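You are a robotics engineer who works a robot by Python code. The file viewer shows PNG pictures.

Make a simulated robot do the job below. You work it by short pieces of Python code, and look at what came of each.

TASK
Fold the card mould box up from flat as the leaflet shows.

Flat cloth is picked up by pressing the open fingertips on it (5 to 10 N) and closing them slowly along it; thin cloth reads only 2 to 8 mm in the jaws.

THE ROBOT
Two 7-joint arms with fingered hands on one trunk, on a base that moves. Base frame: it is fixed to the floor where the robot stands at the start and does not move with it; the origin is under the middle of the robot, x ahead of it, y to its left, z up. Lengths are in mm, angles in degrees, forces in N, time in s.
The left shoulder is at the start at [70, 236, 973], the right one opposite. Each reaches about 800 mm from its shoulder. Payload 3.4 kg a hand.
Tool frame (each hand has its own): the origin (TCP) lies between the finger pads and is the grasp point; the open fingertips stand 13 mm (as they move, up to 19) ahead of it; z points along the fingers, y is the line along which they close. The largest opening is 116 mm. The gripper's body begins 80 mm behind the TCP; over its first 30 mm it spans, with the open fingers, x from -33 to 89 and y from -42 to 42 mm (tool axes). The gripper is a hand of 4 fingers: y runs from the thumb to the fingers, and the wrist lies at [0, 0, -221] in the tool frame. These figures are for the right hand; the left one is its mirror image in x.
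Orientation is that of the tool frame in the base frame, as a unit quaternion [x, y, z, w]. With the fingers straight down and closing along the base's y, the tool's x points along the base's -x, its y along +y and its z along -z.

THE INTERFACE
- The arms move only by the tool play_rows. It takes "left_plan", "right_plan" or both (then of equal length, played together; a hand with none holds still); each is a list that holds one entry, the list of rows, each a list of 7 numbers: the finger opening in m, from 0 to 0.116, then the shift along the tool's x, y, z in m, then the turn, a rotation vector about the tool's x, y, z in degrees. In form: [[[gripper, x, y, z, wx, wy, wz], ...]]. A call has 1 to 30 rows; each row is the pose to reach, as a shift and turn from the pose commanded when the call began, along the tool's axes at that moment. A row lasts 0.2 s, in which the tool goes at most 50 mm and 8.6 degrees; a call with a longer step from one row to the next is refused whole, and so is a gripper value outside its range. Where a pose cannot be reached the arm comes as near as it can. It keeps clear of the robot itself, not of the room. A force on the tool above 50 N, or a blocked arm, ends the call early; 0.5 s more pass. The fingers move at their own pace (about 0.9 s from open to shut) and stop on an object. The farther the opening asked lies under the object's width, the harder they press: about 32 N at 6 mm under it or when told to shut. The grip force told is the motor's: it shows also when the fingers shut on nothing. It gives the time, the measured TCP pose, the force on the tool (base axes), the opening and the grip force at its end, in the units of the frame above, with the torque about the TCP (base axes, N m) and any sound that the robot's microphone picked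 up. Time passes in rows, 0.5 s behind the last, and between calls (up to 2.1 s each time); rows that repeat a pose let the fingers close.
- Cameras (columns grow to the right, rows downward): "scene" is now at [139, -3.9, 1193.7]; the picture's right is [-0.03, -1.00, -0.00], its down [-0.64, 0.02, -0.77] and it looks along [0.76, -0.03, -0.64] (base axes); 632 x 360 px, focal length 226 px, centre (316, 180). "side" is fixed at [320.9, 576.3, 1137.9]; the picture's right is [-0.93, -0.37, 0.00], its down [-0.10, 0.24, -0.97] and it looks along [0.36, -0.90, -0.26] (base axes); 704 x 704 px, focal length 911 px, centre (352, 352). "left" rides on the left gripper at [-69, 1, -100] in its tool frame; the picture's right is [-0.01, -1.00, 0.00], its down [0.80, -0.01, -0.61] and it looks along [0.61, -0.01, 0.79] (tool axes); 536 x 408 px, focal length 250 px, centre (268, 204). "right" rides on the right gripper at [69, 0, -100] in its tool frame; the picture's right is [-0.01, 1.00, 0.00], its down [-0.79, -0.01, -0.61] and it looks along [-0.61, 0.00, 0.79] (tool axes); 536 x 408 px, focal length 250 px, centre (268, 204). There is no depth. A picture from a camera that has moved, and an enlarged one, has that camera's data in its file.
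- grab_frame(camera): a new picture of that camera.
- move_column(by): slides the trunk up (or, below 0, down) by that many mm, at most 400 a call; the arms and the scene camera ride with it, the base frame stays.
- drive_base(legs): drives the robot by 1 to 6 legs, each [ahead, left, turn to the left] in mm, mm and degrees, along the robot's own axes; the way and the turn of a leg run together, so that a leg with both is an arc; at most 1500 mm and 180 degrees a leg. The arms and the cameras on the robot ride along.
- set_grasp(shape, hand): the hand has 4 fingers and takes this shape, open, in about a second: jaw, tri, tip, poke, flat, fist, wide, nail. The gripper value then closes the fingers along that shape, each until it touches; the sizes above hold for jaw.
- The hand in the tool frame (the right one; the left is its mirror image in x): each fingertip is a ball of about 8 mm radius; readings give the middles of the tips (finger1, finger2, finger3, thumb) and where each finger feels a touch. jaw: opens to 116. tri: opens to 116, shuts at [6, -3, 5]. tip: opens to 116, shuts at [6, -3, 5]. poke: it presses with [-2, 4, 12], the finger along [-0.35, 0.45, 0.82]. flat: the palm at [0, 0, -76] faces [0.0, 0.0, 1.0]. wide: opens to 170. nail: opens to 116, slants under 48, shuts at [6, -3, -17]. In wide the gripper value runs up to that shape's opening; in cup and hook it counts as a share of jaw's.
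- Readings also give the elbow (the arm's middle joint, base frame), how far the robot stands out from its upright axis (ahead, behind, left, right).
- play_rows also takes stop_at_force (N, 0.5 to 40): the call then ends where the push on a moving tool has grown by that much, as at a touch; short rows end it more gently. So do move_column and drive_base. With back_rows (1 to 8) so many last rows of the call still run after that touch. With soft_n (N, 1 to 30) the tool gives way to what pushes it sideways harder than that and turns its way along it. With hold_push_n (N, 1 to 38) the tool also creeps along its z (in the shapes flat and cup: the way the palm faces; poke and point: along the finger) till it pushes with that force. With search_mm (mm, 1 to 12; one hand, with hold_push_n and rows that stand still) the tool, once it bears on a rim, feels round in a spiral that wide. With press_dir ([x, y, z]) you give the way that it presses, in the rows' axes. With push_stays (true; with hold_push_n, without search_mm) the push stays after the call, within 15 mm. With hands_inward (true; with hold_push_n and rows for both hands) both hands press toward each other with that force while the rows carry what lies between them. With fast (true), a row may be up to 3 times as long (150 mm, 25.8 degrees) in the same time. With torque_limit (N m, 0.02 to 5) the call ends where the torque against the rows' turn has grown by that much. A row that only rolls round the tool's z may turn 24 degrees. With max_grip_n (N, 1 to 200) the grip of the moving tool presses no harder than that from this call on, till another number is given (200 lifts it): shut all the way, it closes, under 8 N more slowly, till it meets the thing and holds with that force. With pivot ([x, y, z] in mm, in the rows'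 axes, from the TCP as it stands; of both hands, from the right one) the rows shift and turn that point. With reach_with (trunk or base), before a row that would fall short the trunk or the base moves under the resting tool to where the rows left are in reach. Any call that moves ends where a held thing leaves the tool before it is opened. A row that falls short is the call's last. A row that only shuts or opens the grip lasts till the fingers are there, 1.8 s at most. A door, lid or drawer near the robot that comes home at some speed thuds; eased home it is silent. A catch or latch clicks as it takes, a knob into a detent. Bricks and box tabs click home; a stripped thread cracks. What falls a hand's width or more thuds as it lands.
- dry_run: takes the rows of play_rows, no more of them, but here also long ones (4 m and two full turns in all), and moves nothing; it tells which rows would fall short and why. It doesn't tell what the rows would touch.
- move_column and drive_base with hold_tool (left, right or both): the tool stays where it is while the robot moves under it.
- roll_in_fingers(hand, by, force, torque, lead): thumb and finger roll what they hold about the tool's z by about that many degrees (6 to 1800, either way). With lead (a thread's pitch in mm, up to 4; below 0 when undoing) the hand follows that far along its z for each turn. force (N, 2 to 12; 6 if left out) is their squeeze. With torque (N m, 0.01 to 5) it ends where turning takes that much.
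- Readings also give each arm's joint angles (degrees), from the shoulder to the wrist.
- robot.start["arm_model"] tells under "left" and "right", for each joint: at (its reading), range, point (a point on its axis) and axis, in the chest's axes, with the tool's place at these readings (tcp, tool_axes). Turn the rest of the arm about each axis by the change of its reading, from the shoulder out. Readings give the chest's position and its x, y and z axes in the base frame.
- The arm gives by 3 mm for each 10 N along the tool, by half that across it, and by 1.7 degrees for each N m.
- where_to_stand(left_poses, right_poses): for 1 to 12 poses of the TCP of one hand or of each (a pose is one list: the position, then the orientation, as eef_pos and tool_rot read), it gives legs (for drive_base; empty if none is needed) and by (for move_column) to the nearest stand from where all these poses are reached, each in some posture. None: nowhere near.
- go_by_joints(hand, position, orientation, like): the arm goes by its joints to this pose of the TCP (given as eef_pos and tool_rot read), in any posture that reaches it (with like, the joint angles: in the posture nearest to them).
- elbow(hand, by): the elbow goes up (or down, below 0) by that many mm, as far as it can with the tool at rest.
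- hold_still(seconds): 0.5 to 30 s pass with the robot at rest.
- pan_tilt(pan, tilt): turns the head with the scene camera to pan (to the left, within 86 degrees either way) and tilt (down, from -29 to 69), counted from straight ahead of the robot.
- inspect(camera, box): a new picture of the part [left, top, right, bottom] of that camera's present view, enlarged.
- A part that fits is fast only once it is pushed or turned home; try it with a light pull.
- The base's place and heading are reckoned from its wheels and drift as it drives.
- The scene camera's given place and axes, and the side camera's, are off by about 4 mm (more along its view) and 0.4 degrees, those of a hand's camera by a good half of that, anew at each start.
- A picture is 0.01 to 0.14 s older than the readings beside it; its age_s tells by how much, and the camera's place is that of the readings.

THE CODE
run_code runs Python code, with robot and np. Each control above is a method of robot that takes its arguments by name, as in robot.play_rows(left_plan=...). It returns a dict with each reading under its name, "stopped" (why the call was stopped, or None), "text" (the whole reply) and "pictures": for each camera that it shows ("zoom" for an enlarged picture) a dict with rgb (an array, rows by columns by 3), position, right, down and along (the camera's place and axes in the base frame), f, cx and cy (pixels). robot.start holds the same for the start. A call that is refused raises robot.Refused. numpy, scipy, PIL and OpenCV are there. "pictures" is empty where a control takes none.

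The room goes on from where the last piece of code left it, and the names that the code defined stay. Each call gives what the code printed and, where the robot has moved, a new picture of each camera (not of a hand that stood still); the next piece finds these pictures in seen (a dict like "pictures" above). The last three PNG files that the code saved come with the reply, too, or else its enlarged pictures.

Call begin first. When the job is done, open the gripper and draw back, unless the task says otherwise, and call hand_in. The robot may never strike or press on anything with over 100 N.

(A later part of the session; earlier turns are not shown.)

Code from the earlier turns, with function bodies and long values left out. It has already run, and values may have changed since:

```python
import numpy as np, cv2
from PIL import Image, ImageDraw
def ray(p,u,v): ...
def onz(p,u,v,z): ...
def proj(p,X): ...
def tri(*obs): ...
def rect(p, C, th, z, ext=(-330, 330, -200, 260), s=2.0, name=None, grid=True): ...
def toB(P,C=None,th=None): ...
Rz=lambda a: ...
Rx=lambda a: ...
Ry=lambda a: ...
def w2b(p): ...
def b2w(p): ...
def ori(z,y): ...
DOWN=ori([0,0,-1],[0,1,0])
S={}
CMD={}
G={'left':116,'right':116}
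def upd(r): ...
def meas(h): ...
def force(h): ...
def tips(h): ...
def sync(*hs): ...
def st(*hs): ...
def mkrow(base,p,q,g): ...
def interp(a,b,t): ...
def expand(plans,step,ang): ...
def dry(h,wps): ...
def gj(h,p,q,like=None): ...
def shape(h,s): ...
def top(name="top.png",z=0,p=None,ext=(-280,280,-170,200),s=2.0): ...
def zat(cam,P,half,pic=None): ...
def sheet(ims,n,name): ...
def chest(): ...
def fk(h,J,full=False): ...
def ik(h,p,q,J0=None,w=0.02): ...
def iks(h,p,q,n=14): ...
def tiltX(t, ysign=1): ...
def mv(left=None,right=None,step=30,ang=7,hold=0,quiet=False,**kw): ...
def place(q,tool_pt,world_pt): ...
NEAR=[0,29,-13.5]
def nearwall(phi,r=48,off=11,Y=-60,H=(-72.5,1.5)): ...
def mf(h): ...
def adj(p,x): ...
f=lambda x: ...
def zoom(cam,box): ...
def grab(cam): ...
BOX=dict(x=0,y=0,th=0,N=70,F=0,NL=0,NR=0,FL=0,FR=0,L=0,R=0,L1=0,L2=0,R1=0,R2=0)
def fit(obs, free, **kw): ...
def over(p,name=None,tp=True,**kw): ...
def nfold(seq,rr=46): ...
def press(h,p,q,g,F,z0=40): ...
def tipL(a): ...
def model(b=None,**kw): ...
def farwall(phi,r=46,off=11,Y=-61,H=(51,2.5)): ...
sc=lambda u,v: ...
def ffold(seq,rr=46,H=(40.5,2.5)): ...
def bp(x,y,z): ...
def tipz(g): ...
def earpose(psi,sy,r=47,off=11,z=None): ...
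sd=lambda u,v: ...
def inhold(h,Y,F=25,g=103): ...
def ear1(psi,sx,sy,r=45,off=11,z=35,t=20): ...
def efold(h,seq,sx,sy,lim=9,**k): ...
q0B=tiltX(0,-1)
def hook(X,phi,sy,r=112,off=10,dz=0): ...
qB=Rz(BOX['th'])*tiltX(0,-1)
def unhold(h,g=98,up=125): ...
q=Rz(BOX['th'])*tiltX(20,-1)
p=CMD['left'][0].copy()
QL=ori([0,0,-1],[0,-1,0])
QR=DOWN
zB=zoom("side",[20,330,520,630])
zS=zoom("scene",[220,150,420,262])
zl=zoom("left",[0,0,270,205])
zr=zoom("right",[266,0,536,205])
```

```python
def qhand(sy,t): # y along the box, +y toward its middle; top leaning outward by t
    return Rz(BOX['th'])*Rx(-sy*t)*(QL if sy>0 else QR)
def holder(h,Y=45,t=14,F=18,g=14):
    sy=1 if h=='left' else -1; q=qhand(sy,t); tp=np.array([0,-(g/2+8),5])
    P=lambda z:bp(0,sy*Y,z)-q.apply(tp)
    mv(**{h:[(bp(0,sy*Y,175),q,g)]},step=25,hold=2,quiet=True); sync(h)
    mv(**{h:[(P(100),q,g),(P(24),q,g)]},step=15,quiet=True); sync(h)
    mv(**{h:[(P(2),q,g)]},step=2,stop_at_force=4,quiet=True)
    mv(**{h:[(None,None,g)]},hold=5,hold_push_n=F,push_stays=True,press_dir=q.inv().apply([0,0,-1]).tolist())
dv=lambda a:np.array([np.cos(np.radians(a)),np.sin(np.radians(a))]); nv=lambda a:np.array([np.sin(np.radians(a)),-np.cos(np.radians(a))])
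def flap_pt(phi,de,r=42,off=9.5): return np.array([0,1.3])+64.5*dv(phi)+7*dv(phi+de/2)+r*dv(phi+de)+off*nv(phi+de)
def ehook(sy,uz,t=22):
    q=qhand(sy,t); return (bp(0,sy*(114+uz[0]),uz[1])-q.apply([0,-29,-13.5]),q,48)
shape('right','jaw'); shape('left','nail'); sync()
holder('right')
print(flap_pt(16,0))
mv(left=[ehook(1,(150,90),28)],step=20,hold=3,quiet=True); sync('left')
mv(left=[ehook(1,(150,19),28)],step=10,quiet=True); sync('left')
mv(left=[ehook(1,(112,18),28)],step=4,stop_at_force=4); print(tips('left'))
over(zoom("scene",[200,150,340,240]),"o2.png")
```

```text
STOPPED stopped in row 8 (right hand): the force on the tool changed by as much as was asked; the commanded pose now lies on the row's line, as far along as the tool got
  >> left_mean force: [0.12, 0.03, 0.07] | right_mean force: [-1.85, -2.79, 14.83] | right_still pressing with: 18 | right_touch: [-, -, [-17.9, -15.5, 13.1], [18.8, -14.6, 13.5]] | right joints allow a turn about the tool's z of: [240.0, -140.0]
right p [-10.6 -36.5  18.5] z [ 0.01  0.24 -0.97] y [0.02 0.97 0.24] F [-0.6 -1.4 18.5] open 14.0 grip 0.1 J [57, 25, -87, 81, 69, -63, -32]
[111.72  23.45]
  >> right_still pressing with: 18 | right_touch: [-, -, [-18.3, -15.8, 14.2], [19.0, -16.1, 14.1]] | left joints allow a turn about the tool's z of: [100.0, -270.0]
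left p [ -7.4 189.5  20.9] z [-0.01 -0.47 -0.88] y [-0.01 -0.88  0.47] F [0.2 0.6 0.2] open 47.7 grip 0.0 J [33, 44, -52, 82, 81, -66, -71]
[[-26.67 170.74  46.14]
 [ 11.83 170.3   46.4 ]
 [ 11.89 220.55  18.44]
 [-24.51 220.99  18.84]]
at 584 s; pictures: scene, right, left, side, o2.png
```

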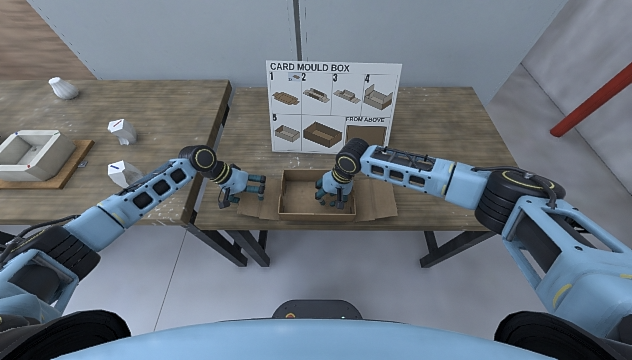

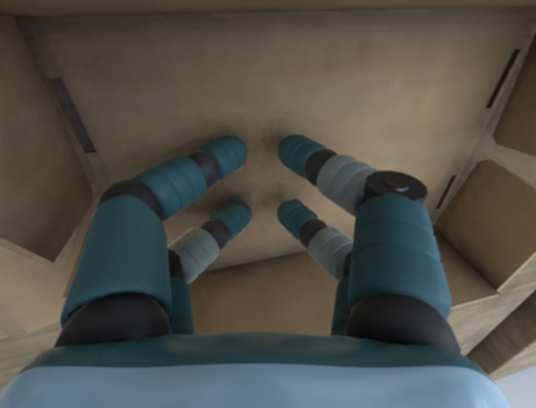

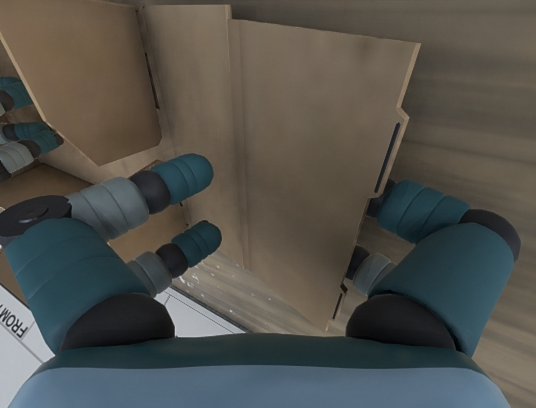

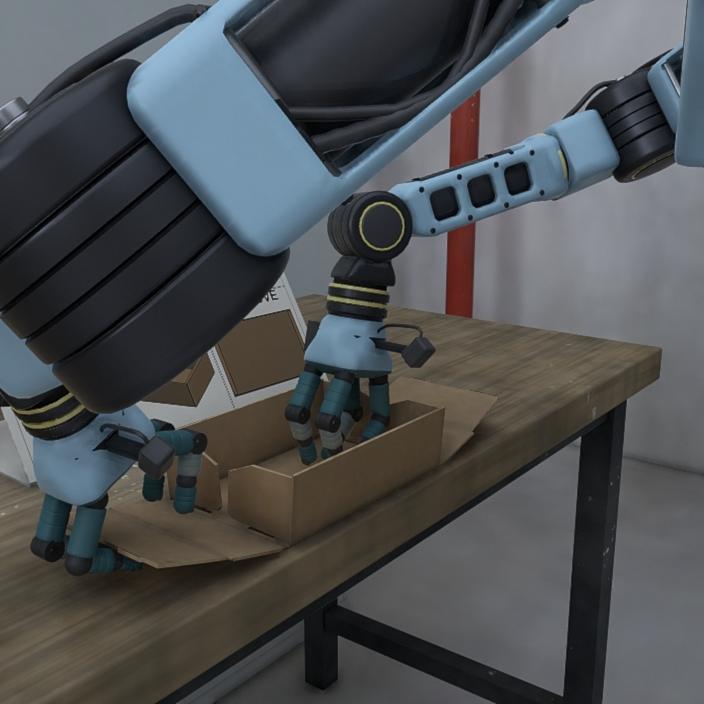

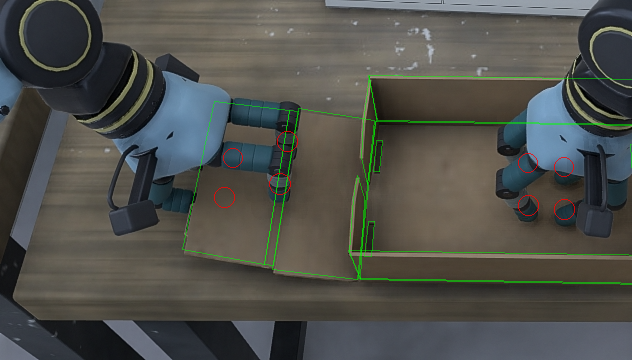

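```python
def eraise(h,seq,lim=7):
    sy=1 if h=='left' else -1
    for phi,de,t in seq:
        r=mv(**{h:[ehook(sy,flap_pt(phi,de),t)]},step=6,hold=2,quiet=True)
        print(phi,de,mf('left'),mf('right'),r.get(h+'_touch'))
        if np.linalg.norm(mf(h))>lim: print('high force'); return False
    return True
eraise('left',[(25,4,28),(38,8,26),(52,10,24),(66,10,22),(78,12,22),(88,14,22)])
over(zoom("scene",[220,140,360,230]),"o2.png",L=88,L1=7,L2=7); over(zoom("side",[60,280,400,620]),"o1.png",L=88,L1=7,L2=7)
```

```text
25 4 [ 0.2  0.1 -0.7] [-1.4 -0.2 18.5] [None, None, None, [-19.0, -21.8, -17.8]]
38 8 [ 0.3  0.2 -1.4] [-2.  -0.6 18.8] [None, None, [18.4, -21.9, -15.3], [-18.4, -21.7, -16.1]]
52 10 [-0.1  0.8 -0.8] [-2.1  0.  19. ] [None, None, [19.0, -21.7, -14.0], [-19.2, -21.3, -14.4]]
66 10 [ 0.1  0.5 -0.8] [-1.4 -0.4 18.5] [None, None, [18.4, -22.3, -12.8], [-18.9, -21.5, -12.4]]
78 12 [-0.3  0.4  0.1] [-2.  -0.4 18.4] [None, None, [18.8, -22.4, -10.8], [-17.4, -21.9, -10.9]]
88 14 [-0.2  1.  -0.2] [-1.7 -0.2 18.6] [None, None, [19.2, -21.7, -10.1], None]
at 593 s; pictures: scene, left, side, o2.png, o1.png
```

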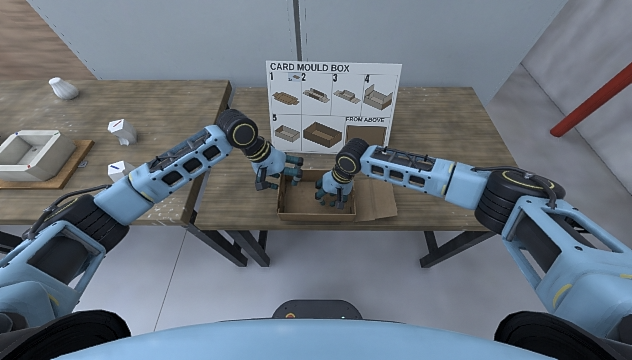

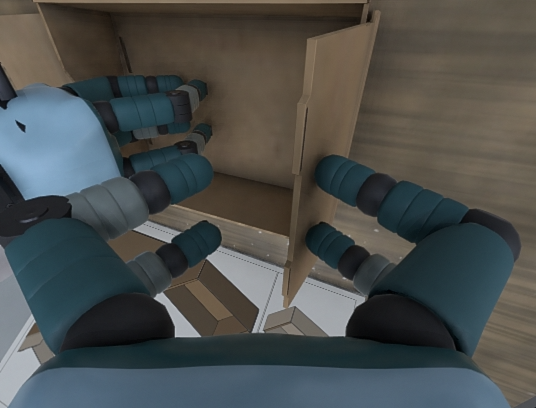

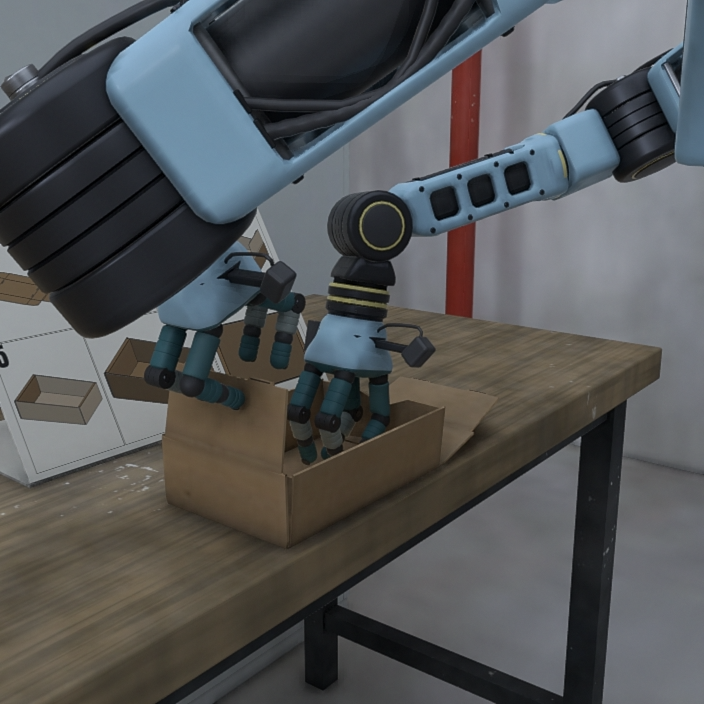

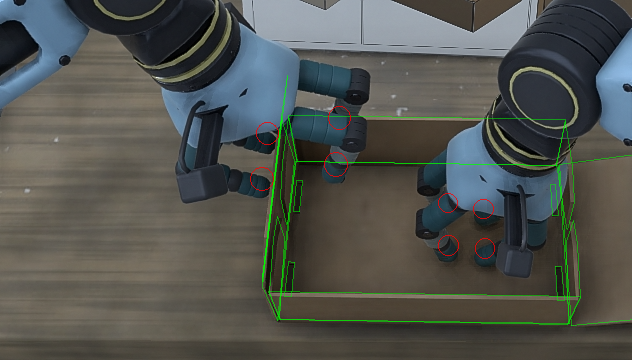

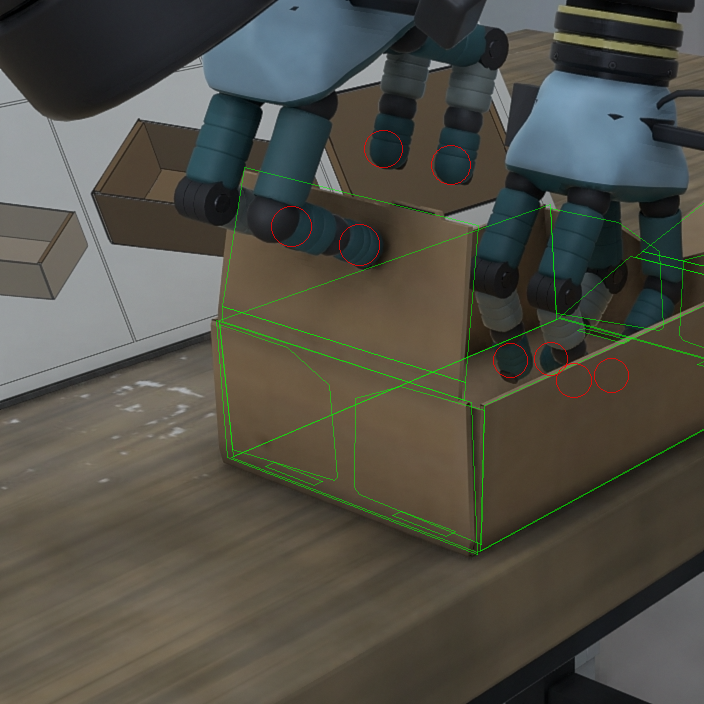

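```python
eraise('left',[(90,26,22),(75,8,22),(58,4,22),(50,4,22)])
over(zoom("scene",[220,140,360,230]),"o2.png",L=60,L1=4,L2=4)
```

```text
90 26 [ 0.5  2.2 -0.4] [-1.9 -0.8 18.5] [None, None, [18.9, -23.6, -8.3], [-19.3, -23.8, -7.9]]
75 8 [ 0.1  0.3 -0. ] [-1.2  0.3 17.9] None
58 4 [ 0.2  0.3 -0.4] [-0.7  0.3 19.3] None
50 4 [ 0.1  0.1 -0.2] [-1.7 -0.2 18.6] None
at 600 s; pictures: scene, left, side, o2.png
```

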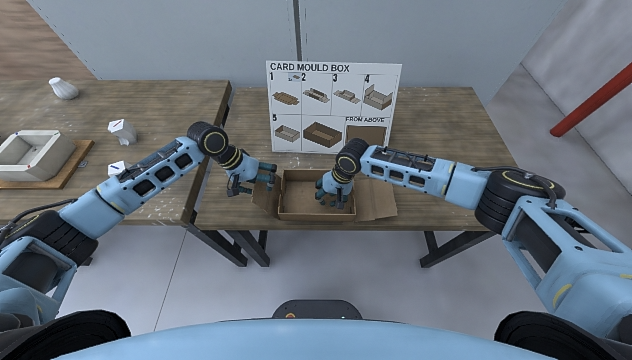

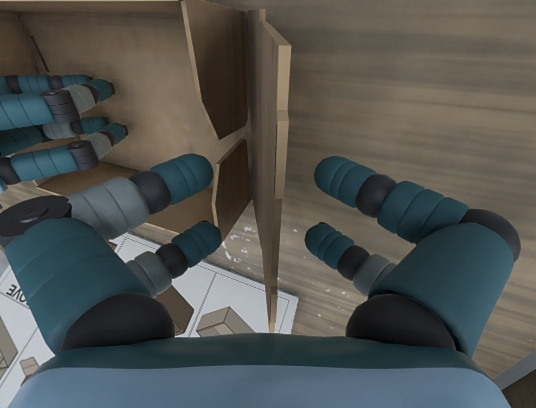

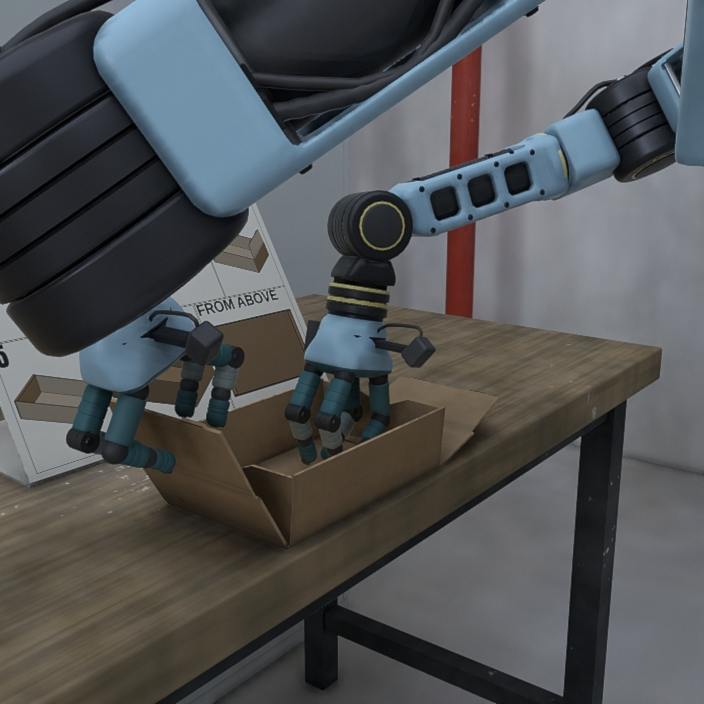

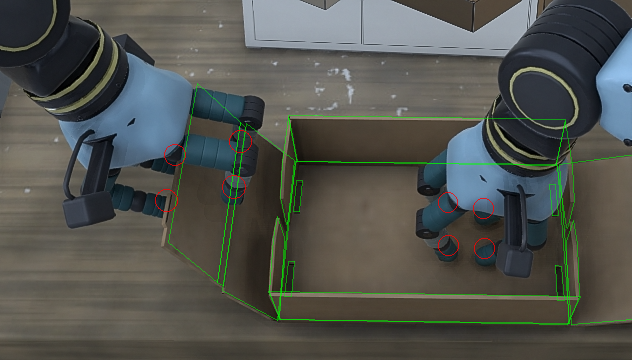

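```python
BOX.update(L=58,L1=4,L2=4)
p=CMD['left'][0].copy()
mv(left=[(p+[0,18,45],None,48),(bp(0,200,200),qhand(1,10),48)],step=15,quiet=True)
shape('left','jaw')
def unholder(h):
    sync(h); p=CMD[h][0].copy(); q=CMD[h][1]
    mv(**{h:[(p+[0,0,25],q,G[h])]},step=7,quiet=True); sync(h)
    p=CMD[h][0].copy()
    mv(**{h:[([p[0],p[1],175],q,G[h])]},step=20,quiet=True); sync(h)
unholder('right')
mv(right=[(bp(0,-240,175),qhand(-1,20),48)],step=25,quiet=True); shape('right','nail'); sync()
zS=zoom("scene",[240,140,400,232]); over(zS,"o1.png",tp=False)
holder('left')
mv(right=[ehook(-1,(150,90),28)],step=20,hold=3,quiet=True); sync('right')
mv(right=[ehook(-1,(150,19),28)],step=10,quiet=True); sync('right')
r=mv(right=[ehook(-1,(112,18),28)],step=4,stop_at_force=4); print(tips('right'))
over(zoom("scene",[290,150,430,240]),"o2.png")
```

```text
STOPPED stopped in row 9 (left hand): the force on the tool changed by as much as was asked; the commanded pose now lies on the row's line, as far along as the tool got
  >> left_mean force: [0.08, 3.4, 14.76] | left_still pressing with: 18 | left_touch: [-, -, [18.6, -15.9, 13.0], [-18.5, -14.9, 13.3]] | right_mean force: [0.25, -0.41, 0.02] | left joints allow a turn about the tool's z of: [140.0, -240.0]
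left p [-9.2 28.4 19.2] z [-0.   -0.24 -0.97] y [-0.01 -0.97  0.24] F [-1.1  3.  19.1] open 14.3 grip 0.1 J [44, 20, -68, 79, 57, -74, -40]
  >> left_still pressing with: 18 | left_touch: [-, -, [18.1, -16.0, 13.8], [-20.0, -16.1, 13.8]] | right joints allow a turn about the tool's z of: [240.0, -100.0]
right p [ -13.1 -198.7   21.1] z [ 0.01  0.47 -0.88] y [0.01 0.88 0.47] F [ 0.2  0.5 -0.1] open 48.0 grip 0.1 J [46, 52, -75, 85, 93, -54, -69]
[[ -32.23 -179.8    47.58]
 [   6.48 -179.3    47.16]
 [   4.94 -231.57   20.04]
 [ -32.75 -230.63   19.2 ]]
at 628 s; pictures: scene, right, left, side, o1.png, o2.png
```

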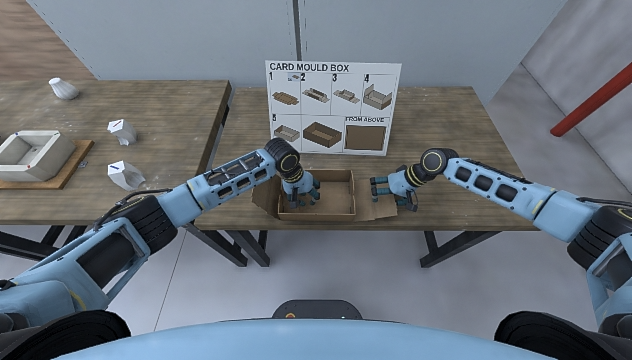

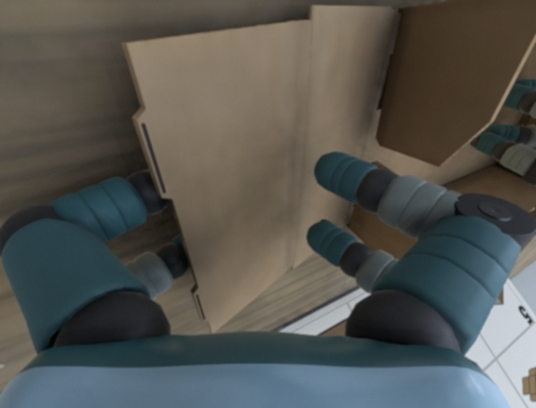

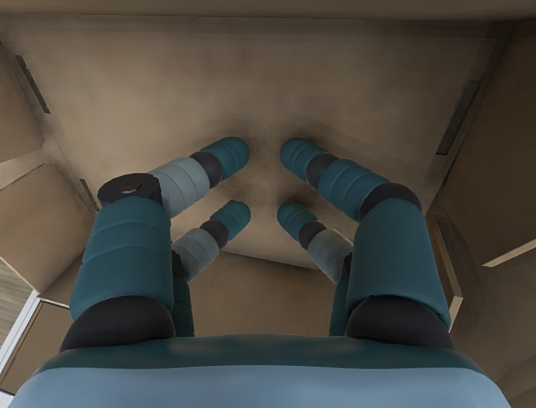

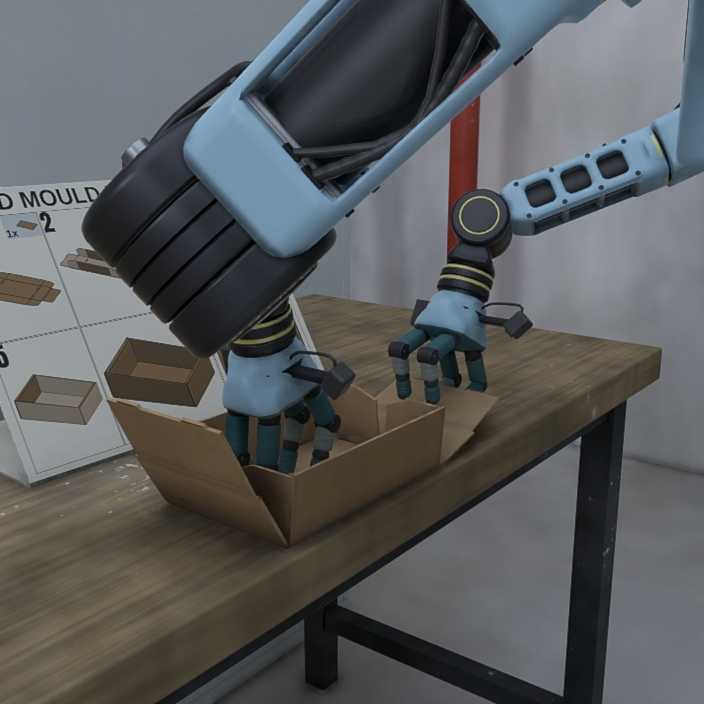

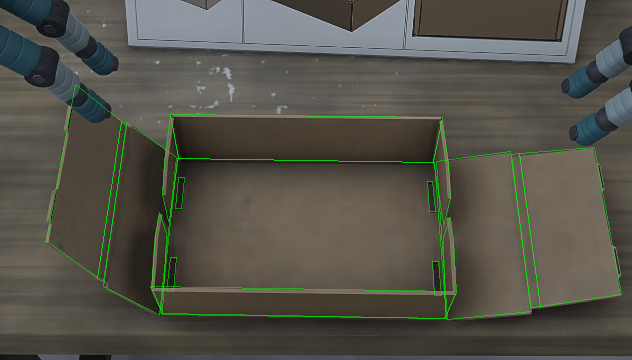

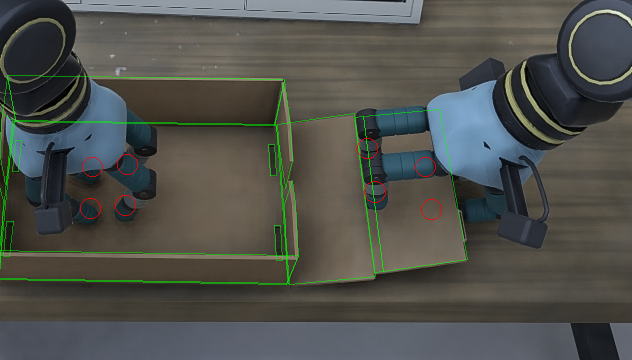

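```python
eraise('right',[(25,4,28),(38,8,26),(52,10,24),(66,10,22),(78,12,22),(88,14,22),(90,26,22)])
over(zoom("scene",[270,140,410,230]),"o2.png",R=90,R1=13,R2=13); over(zoom("side",[280,250,540,520]),"o1.png",R=90,R1=13,R2=13)
```

```text
25 4 [-1.3  0.8 18.2] [-0.3  0.6 -0.8] [None, None, None, [19.5, -22.9, -17.7]]
38 8 [-1.5 -0.1 18. ] [-0.1 -0.  -1. ] [None, None, [-18.7, -21.8, -16.1], [18.2, -21.4, -15.5]]
52 10 [-1.4  0.1 18.4] [ 0.2 -0.5 -1. ] [None, None, None, [19.1, -21.5, -14.8]]
66 10 [-0.9  0.2 18.4] [ 0.1 -0.7 -1.1] [None, None, None, [18.6, -21.4, -13.0]]
78 12 [-0.6  0.3 18.2] [-0.3 -0.6 -0.6] [None, None, None, [18.6, -21.6, -11.7]]
88 14 [-1.5  0.2 18.3] [-0.2 -0.7 -0.2] [None, None, None, [17.4, -22.9, -10.4]]
90 26 [-0.9  0.4 19. ] [ 0.  -1.7  0.1] [None, None, [-17.6, -23.1, -9.7], [18.5, -24.8, -9.6]]
at 639 s; pictures: scene, right, side, o2.png, o1.png
```

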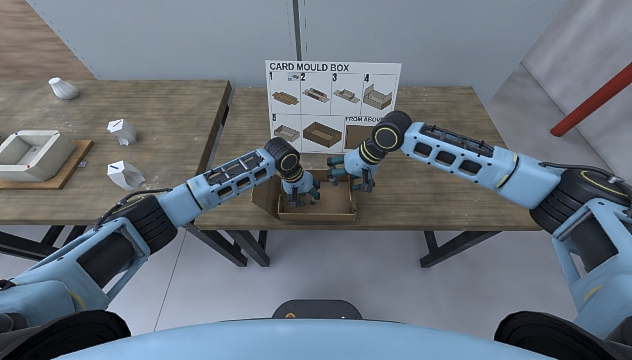

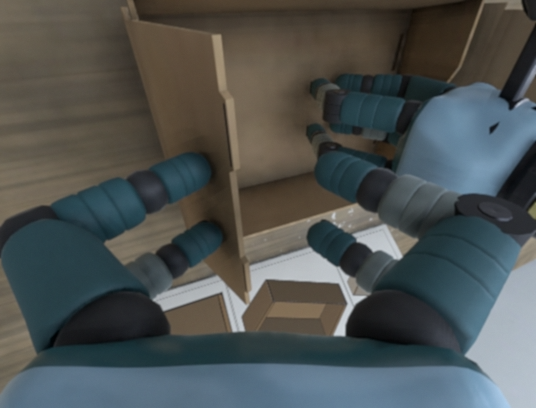

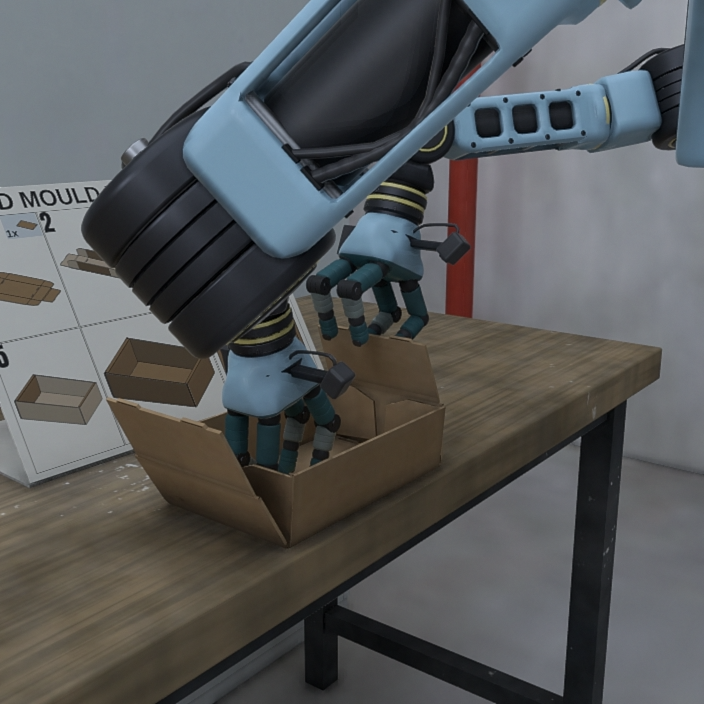

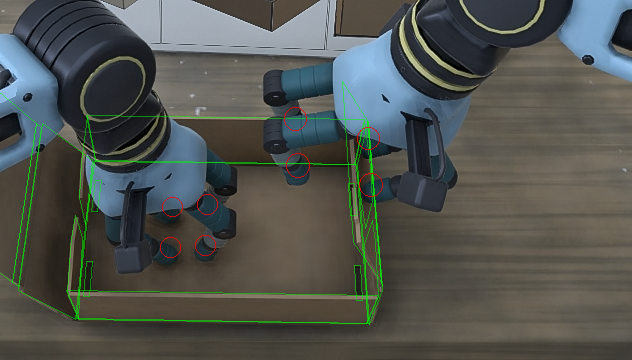

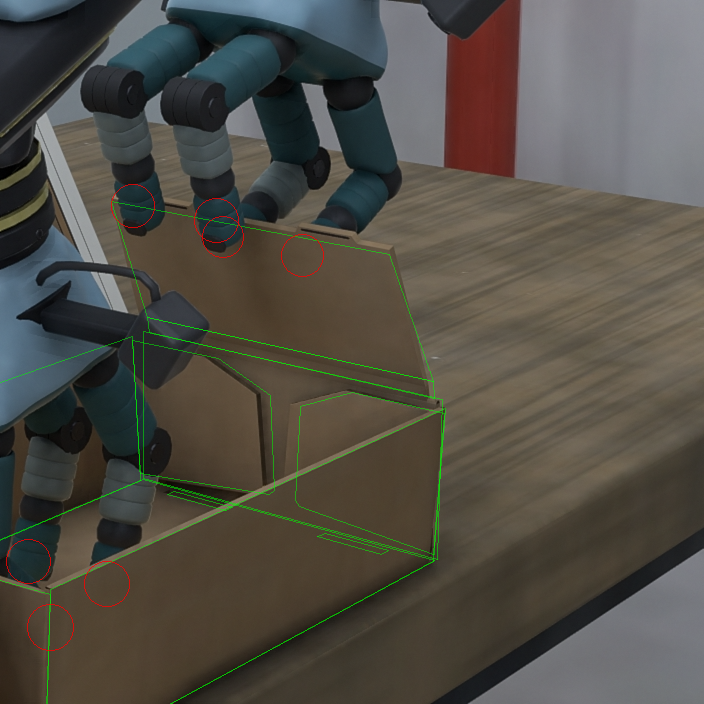

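```python
eraise('right',[(90,40,22),(90,55,23),(90,70,24),(90,84,25)])
over(zoom("scene",[270,140,410,230]),"o2.png",R=90,R1=42,R2=42); over(zoom("side",[280,250,540,520]),"o1.png",R=90,R1=42,R2=42)
```

```text
90 40 [-0.5  0.4 18.3] [ 0.5 -2.7  0.5] [None, None, None, [22.2, -28.1, -4.6]]
90 55 [-0.6  0.7 18.6] [ 0.2 -2.1  1.6] [None, None, None, [23.3, -29.4, -4.1]]
90 70 [-0.4  0.2 18. ] [ 0.1 -1.3  1.9] [None, None, None, [22.8, -29.2, -3.6]]
90 84 [-0.5  0.6 18.2] [-0.  -1.1  2.2] [None, None, None, [23.5, -28.6, -3.9]]
at 643 s; pictures: scene, right, side, o2.png, o1.png
```

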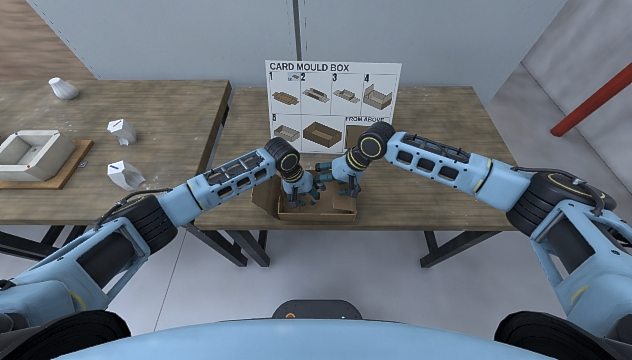

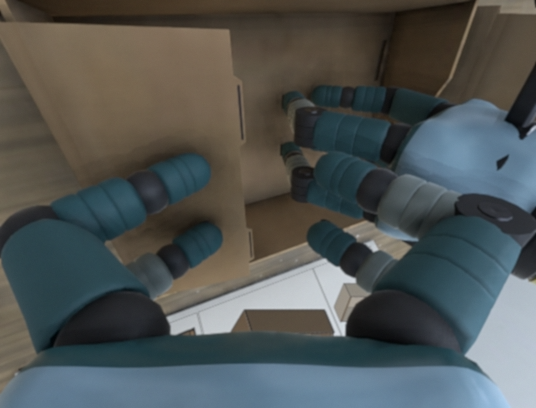

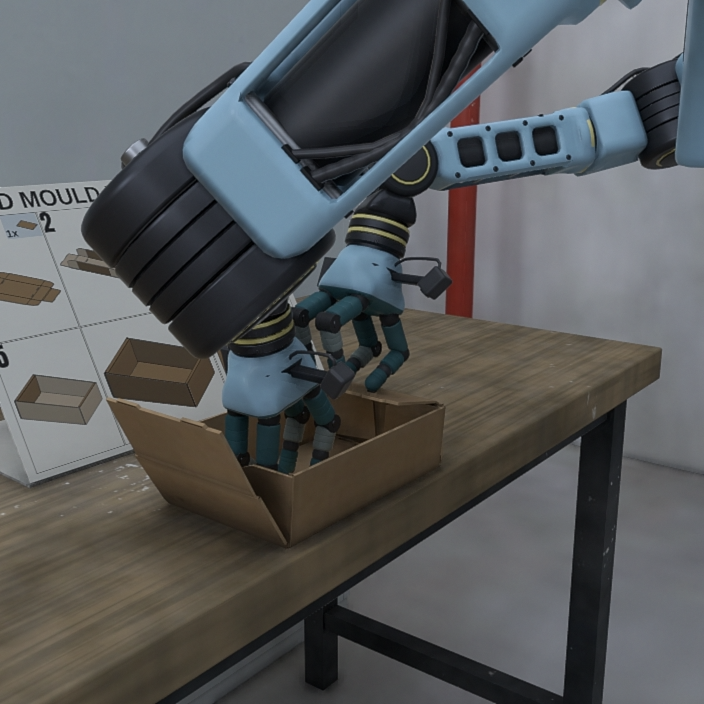

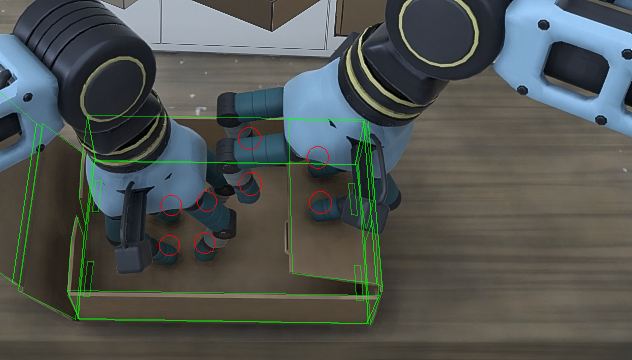

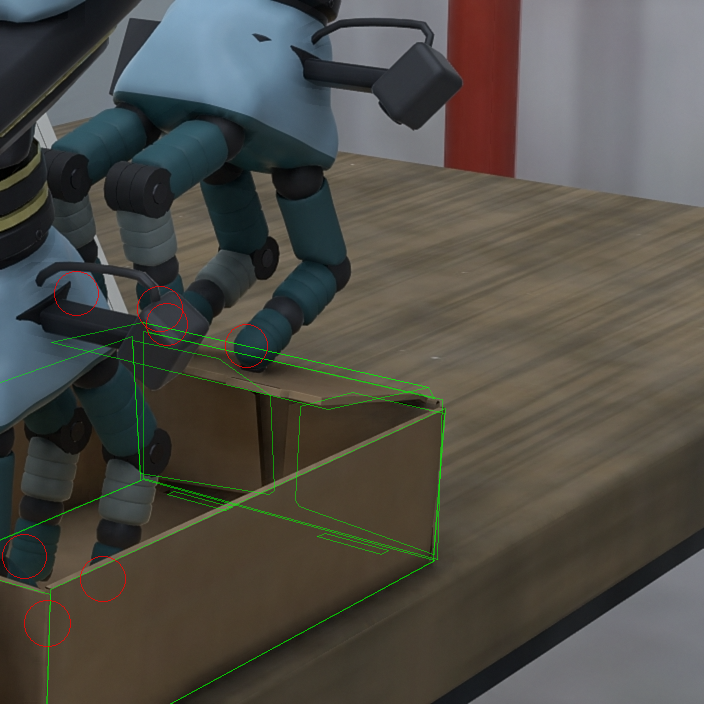

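```python
eraise('right',[(90,94,26),(88,70,24),(80,55,22),(68,50,22),(55,45,22)])
over(zoom("scene",[270,140,410,230]),"o2.png",R=60,R1=28,R2=28); over(zoom("side",[280,250,540,520]),"o1.png",R=60,R1=28,R2=28)
```

```text
90 94 [-0.9  0.  17.7] [ 0.2 -0.5  2.1] [None, None, None, [23.0, -29.5, -4.0]]
88 70 [-0.4 -0.5 17.9] [-0.2 -0.3  0.8] [None, None, None, [23.4, -29.5, -3.9]]
80 55 [-0.6 -0.1 18.1] [-0.2 -0.1  0.2] [None, None, None, [22.8, -29.4, -4.3]]
68 50 [-1.3  0.6 17.9] [ 0.2 -0.2  0.1] None
55 45 [-0.5  0.1 18.2] [-0. -0. -0.] None
at 651 s; pictures: scene, right, side, o2.png, o1.png
```

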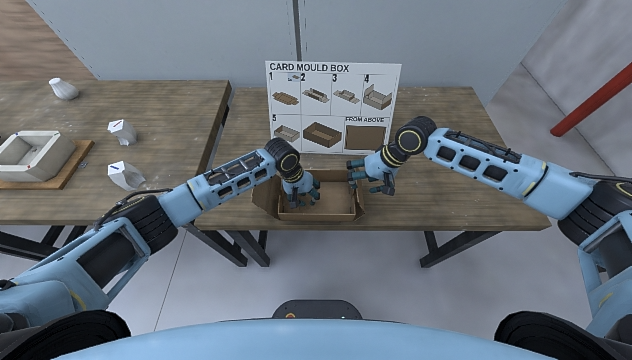

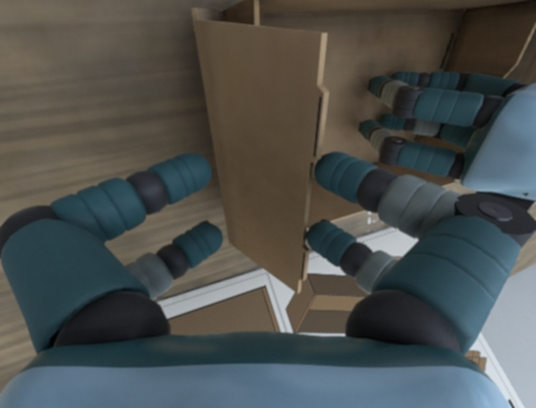

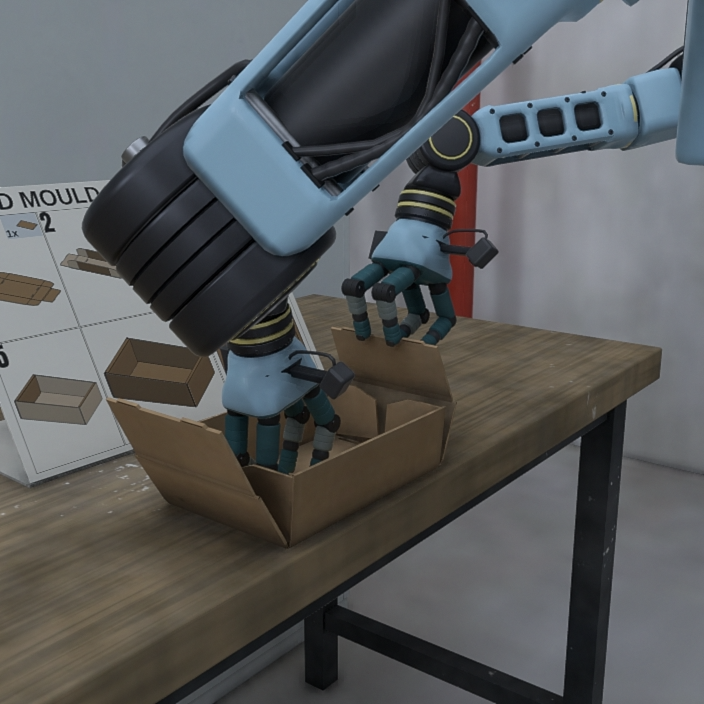

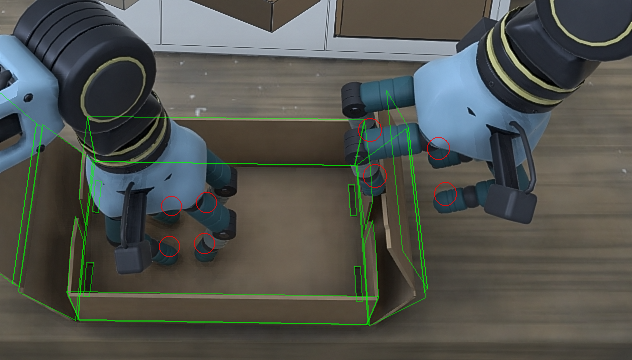

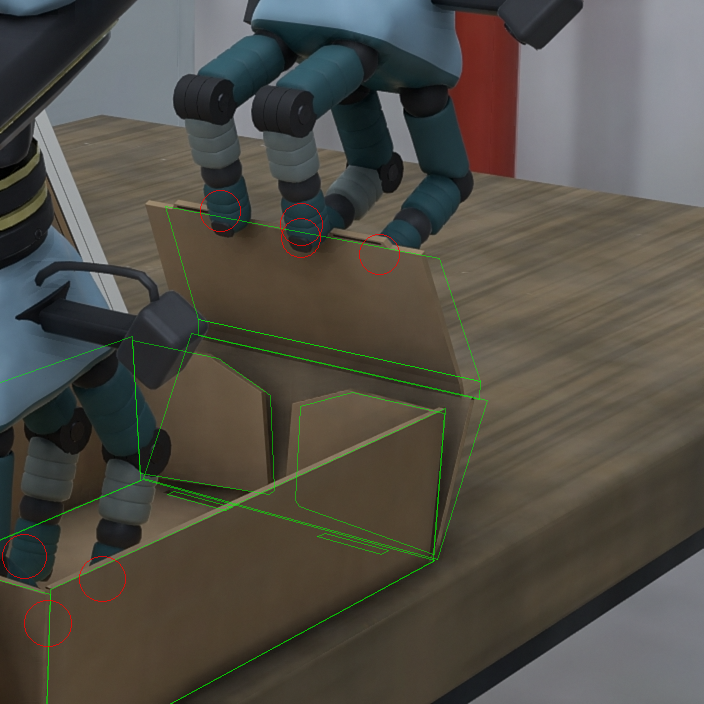

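```python
p=CMD['right'][0].copy()
mv(right=[(p+[0,3,15],None,48),(p+[0,-5,60],None,48)],step=12,quiet=True)
shape('right','jaw'); sync('right')
def einner(sy,uz,t,g=45):
    q=qhand(sy,t); return (bp(0,sy*(114+uz[0]),uz[1])-q.apply([0,g/2+8,5]),q,g)
def eouter(sy,uz,t,g=45):
    q=qhand(sy,t); return (bp(0,sy*(114+uz[0]),uz[1])-q.apply([0,-(g/2+8),5]),q,g)
mv(right=[einner(-1,(30,165),18)],step=15,hold=4,quiet=True); sync('right')
mv(right=[einner(-1,(30,113),18)],step=10,quiet=True); sync('right')
def eroll(h,seq,lim=8):
    sy=1 if h=='left' else -1
    for phi,de,t in seq:
        r=mv(**{h:[einner(sy,flap_pt(phi,de,r=43,off=10),t)]},step=5,hold=2,quiet=True)
        print(phi,de,mf('left'),mf('right'),r.get(h+'_touch'))
        if np.linalg.norm(mf(h))>lim: print('high force'); return False
    return True
eroll('right',[(70,50,18),(80,54,16),(90,60,14),(90,78,12),(90,95,12)])
over(zoom("scene",[270,140,410,230]),"o2.png",R=90,R1=47,R2=48); over(zoom("side",[280,250,540,520]),"o1.png",R=90,R1=47,R2=48)
```

```text
70 50 [-0.6  0.2 17.9] [ 0.4 -0.1  0.3] [[19.4, 33.3, 14.4], None, None, None]
80 54 [-0.9  0.5 17.6] [-0.1 -0.2  0. ] [[19.0, 32.8, 14.8], None, None, None]
90 60 [-0.7  0.5 18.6] [-0.  -0.6  0.3] [None, [-17.9, 33.2, 13.9], None, None]
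90 78 [-0.3  0.3 17.7] [ 0.2 -0.7  0.8] [[21.0, 33.0, 12.9], [-18.1, 34.0, 13.2], None, None]
90 95 [-0.6  0.4 18.6] [-0.1 -0.5  1.3] [[19.2, 34.3, 13.7], None, None, None]
at 665 s; pictures: scene, right, side, o2.png, o1.png
```

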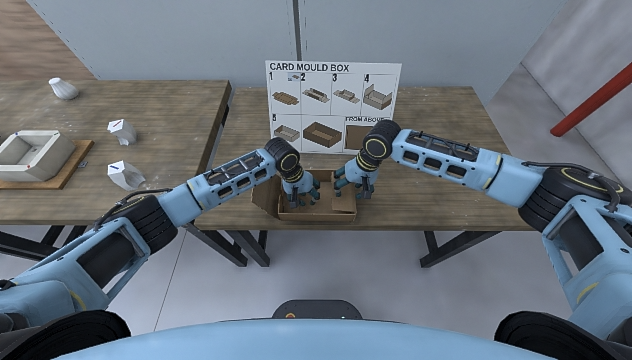

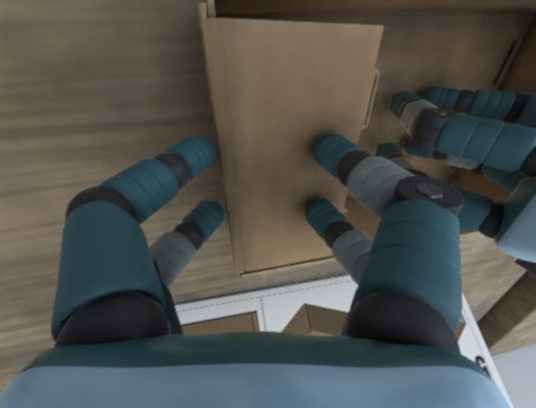

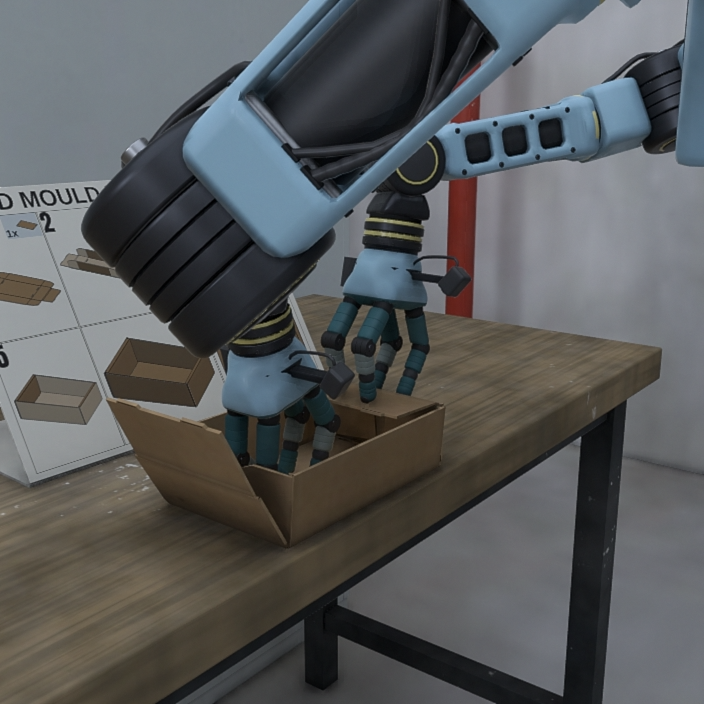

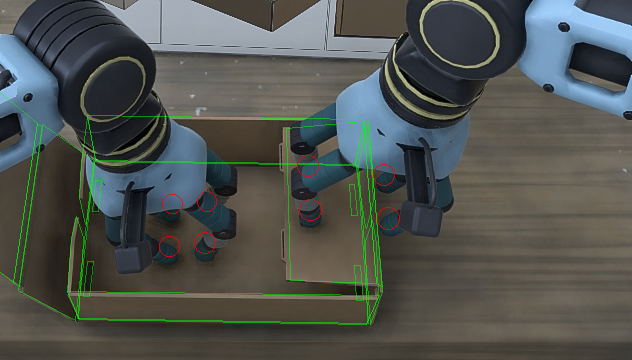

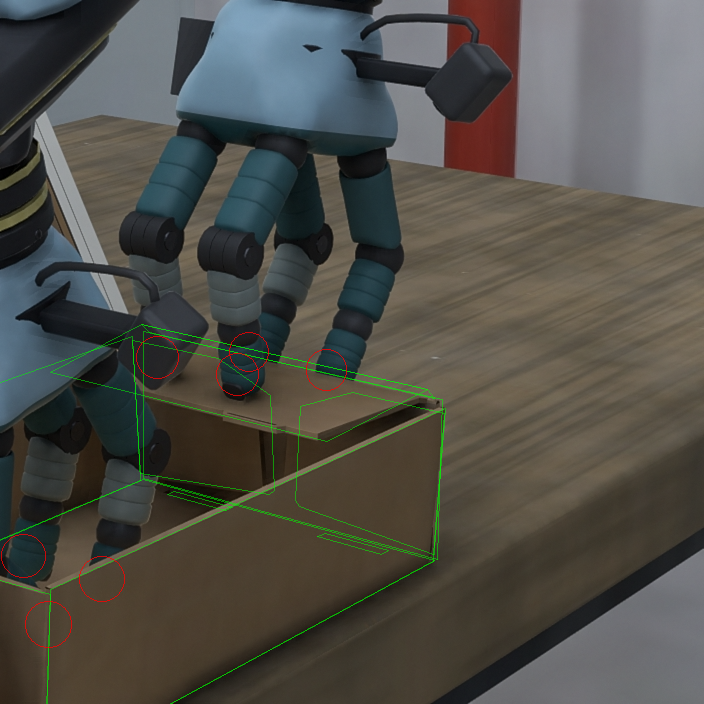

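```python
print(tips('right'))
for uz,t in (((11.5,53),10),((11,45),7),((11,38),4)):
    r=mv(right=[eouter(-1,uz,t)],step=4,hold=2,quiet=True); print(uz,mf('left'),mf('right'),r.get('right_touch'),S['right_opening'])
    if np.linalg.norm(mf('right'))>8: break
over(zoom("scene",[270,140,410,230]),"o2.png",R=90,R1=66,R2=66); over(zoom("side",[280,280,520,520]),"o1.png",R=90,R1=66,R2=66)
```

```text
[[ -30.33  -66.54   77.77]
 [   7.78  -66.3    77.37]
 [   7.91 -125.97   65.16]
 [ -30.09 -125.94   64.8 ]]
(11.5, 53) [ 0.2 -0.2 17.8] [ 0.2 -0.2  2.1] [None, [-18.1, 31.2, 13.4], None, None] 44.5
(11, 45) [ 0.2 -0.1 17.9] [-0.  -0.3  2.7] [[19.0, 27.0, 10.4], [-17.9, 26.6, 10.0], None, None] 44.5
(11, 38) [ 0.1 -0.3 17.8] [-0.   0.1  2.9] [[19.7, 27.3, 10.9], [-18.4, 26.1, 9.9], None, None] 44.5
at 669 s; pictures: scene, right, side, o2.png, o1.png
```

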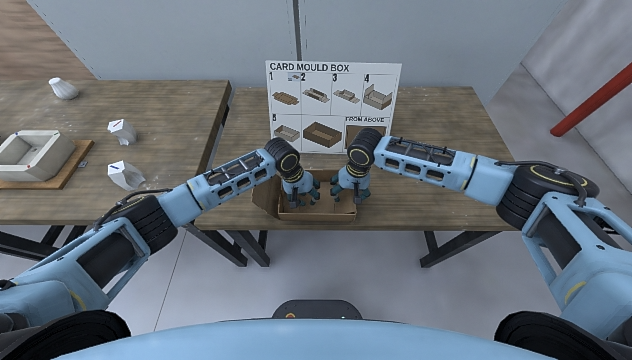

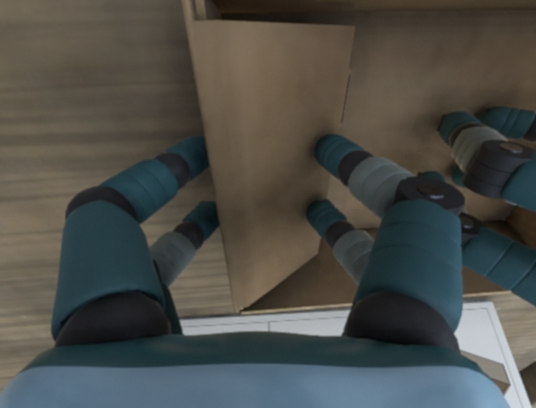

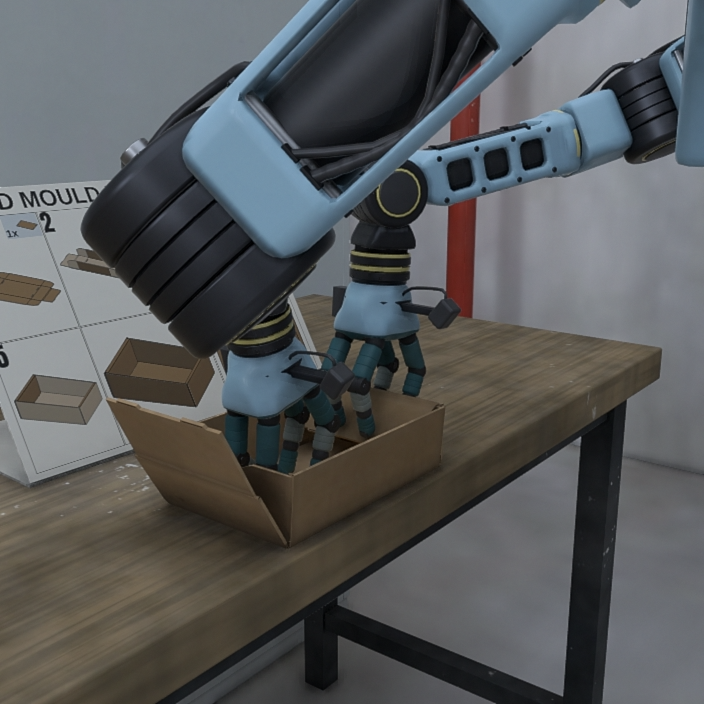

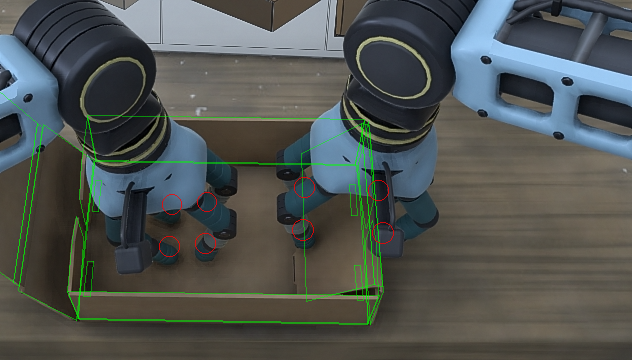

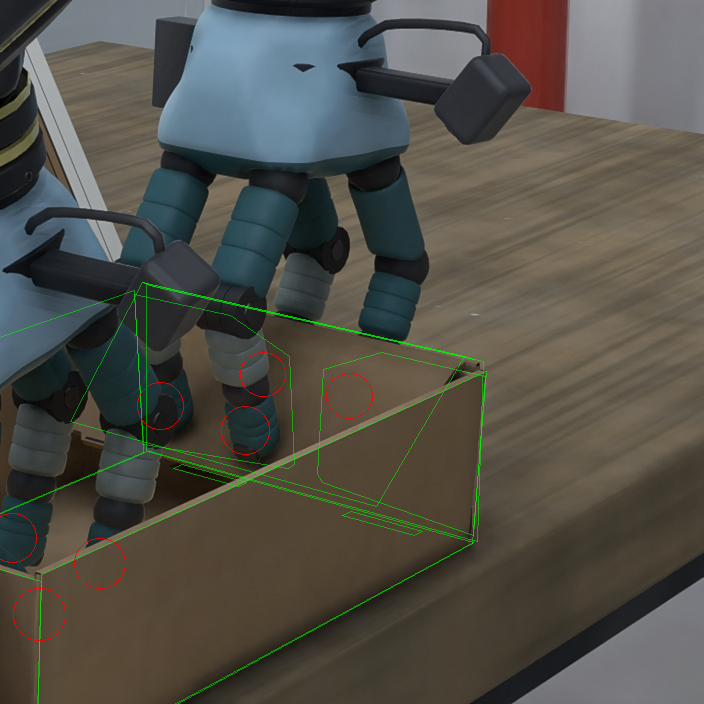

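```python
for uz,t,g in (((10.5,34),2,36),((10,30),0,27)):
    r=mv(right=[eouter(-1,uz,t,g)],step=2.5,hold=3,quiet=True,max_grip_n=8); print(uz,g,mf('left'),mf('right'),r.get('right_touch'),S['right_opening'],S['right_grip_force'])
    if np.linalg.norm(mf('right'))>8: break
over(zoom("side",[280,280,520,520]),"o1.png",R=90,R1=80,R2=80,tp=False); 
Image.fromarray(zoom("left",[0,0,300,260])['rgb']).save("o2.png")
```

```text
STOPPED stopped in row 6 (right hand): the held thing left the tool; the commanded pose is now the measured one
(10.5, 34) 36 [ 0.  -0.1 18.1] [-0.1 -0.4  3.3] [[19.1, 21.1, 8.9], [-19.3, 21.2, 9.7], None, None] 37.9 0.1
(10, 30) 27 [-0.4 -0.2 18.2] [1.8 0.6 1.2] [[18.6, 12.3, 4.8], [-18.9, 11.9, 4.5], [-18.4, -10.4, 3.3], None] 30.3 0.1
at 674 s; pictures: scene, right, side, o1.png, o2.png
```

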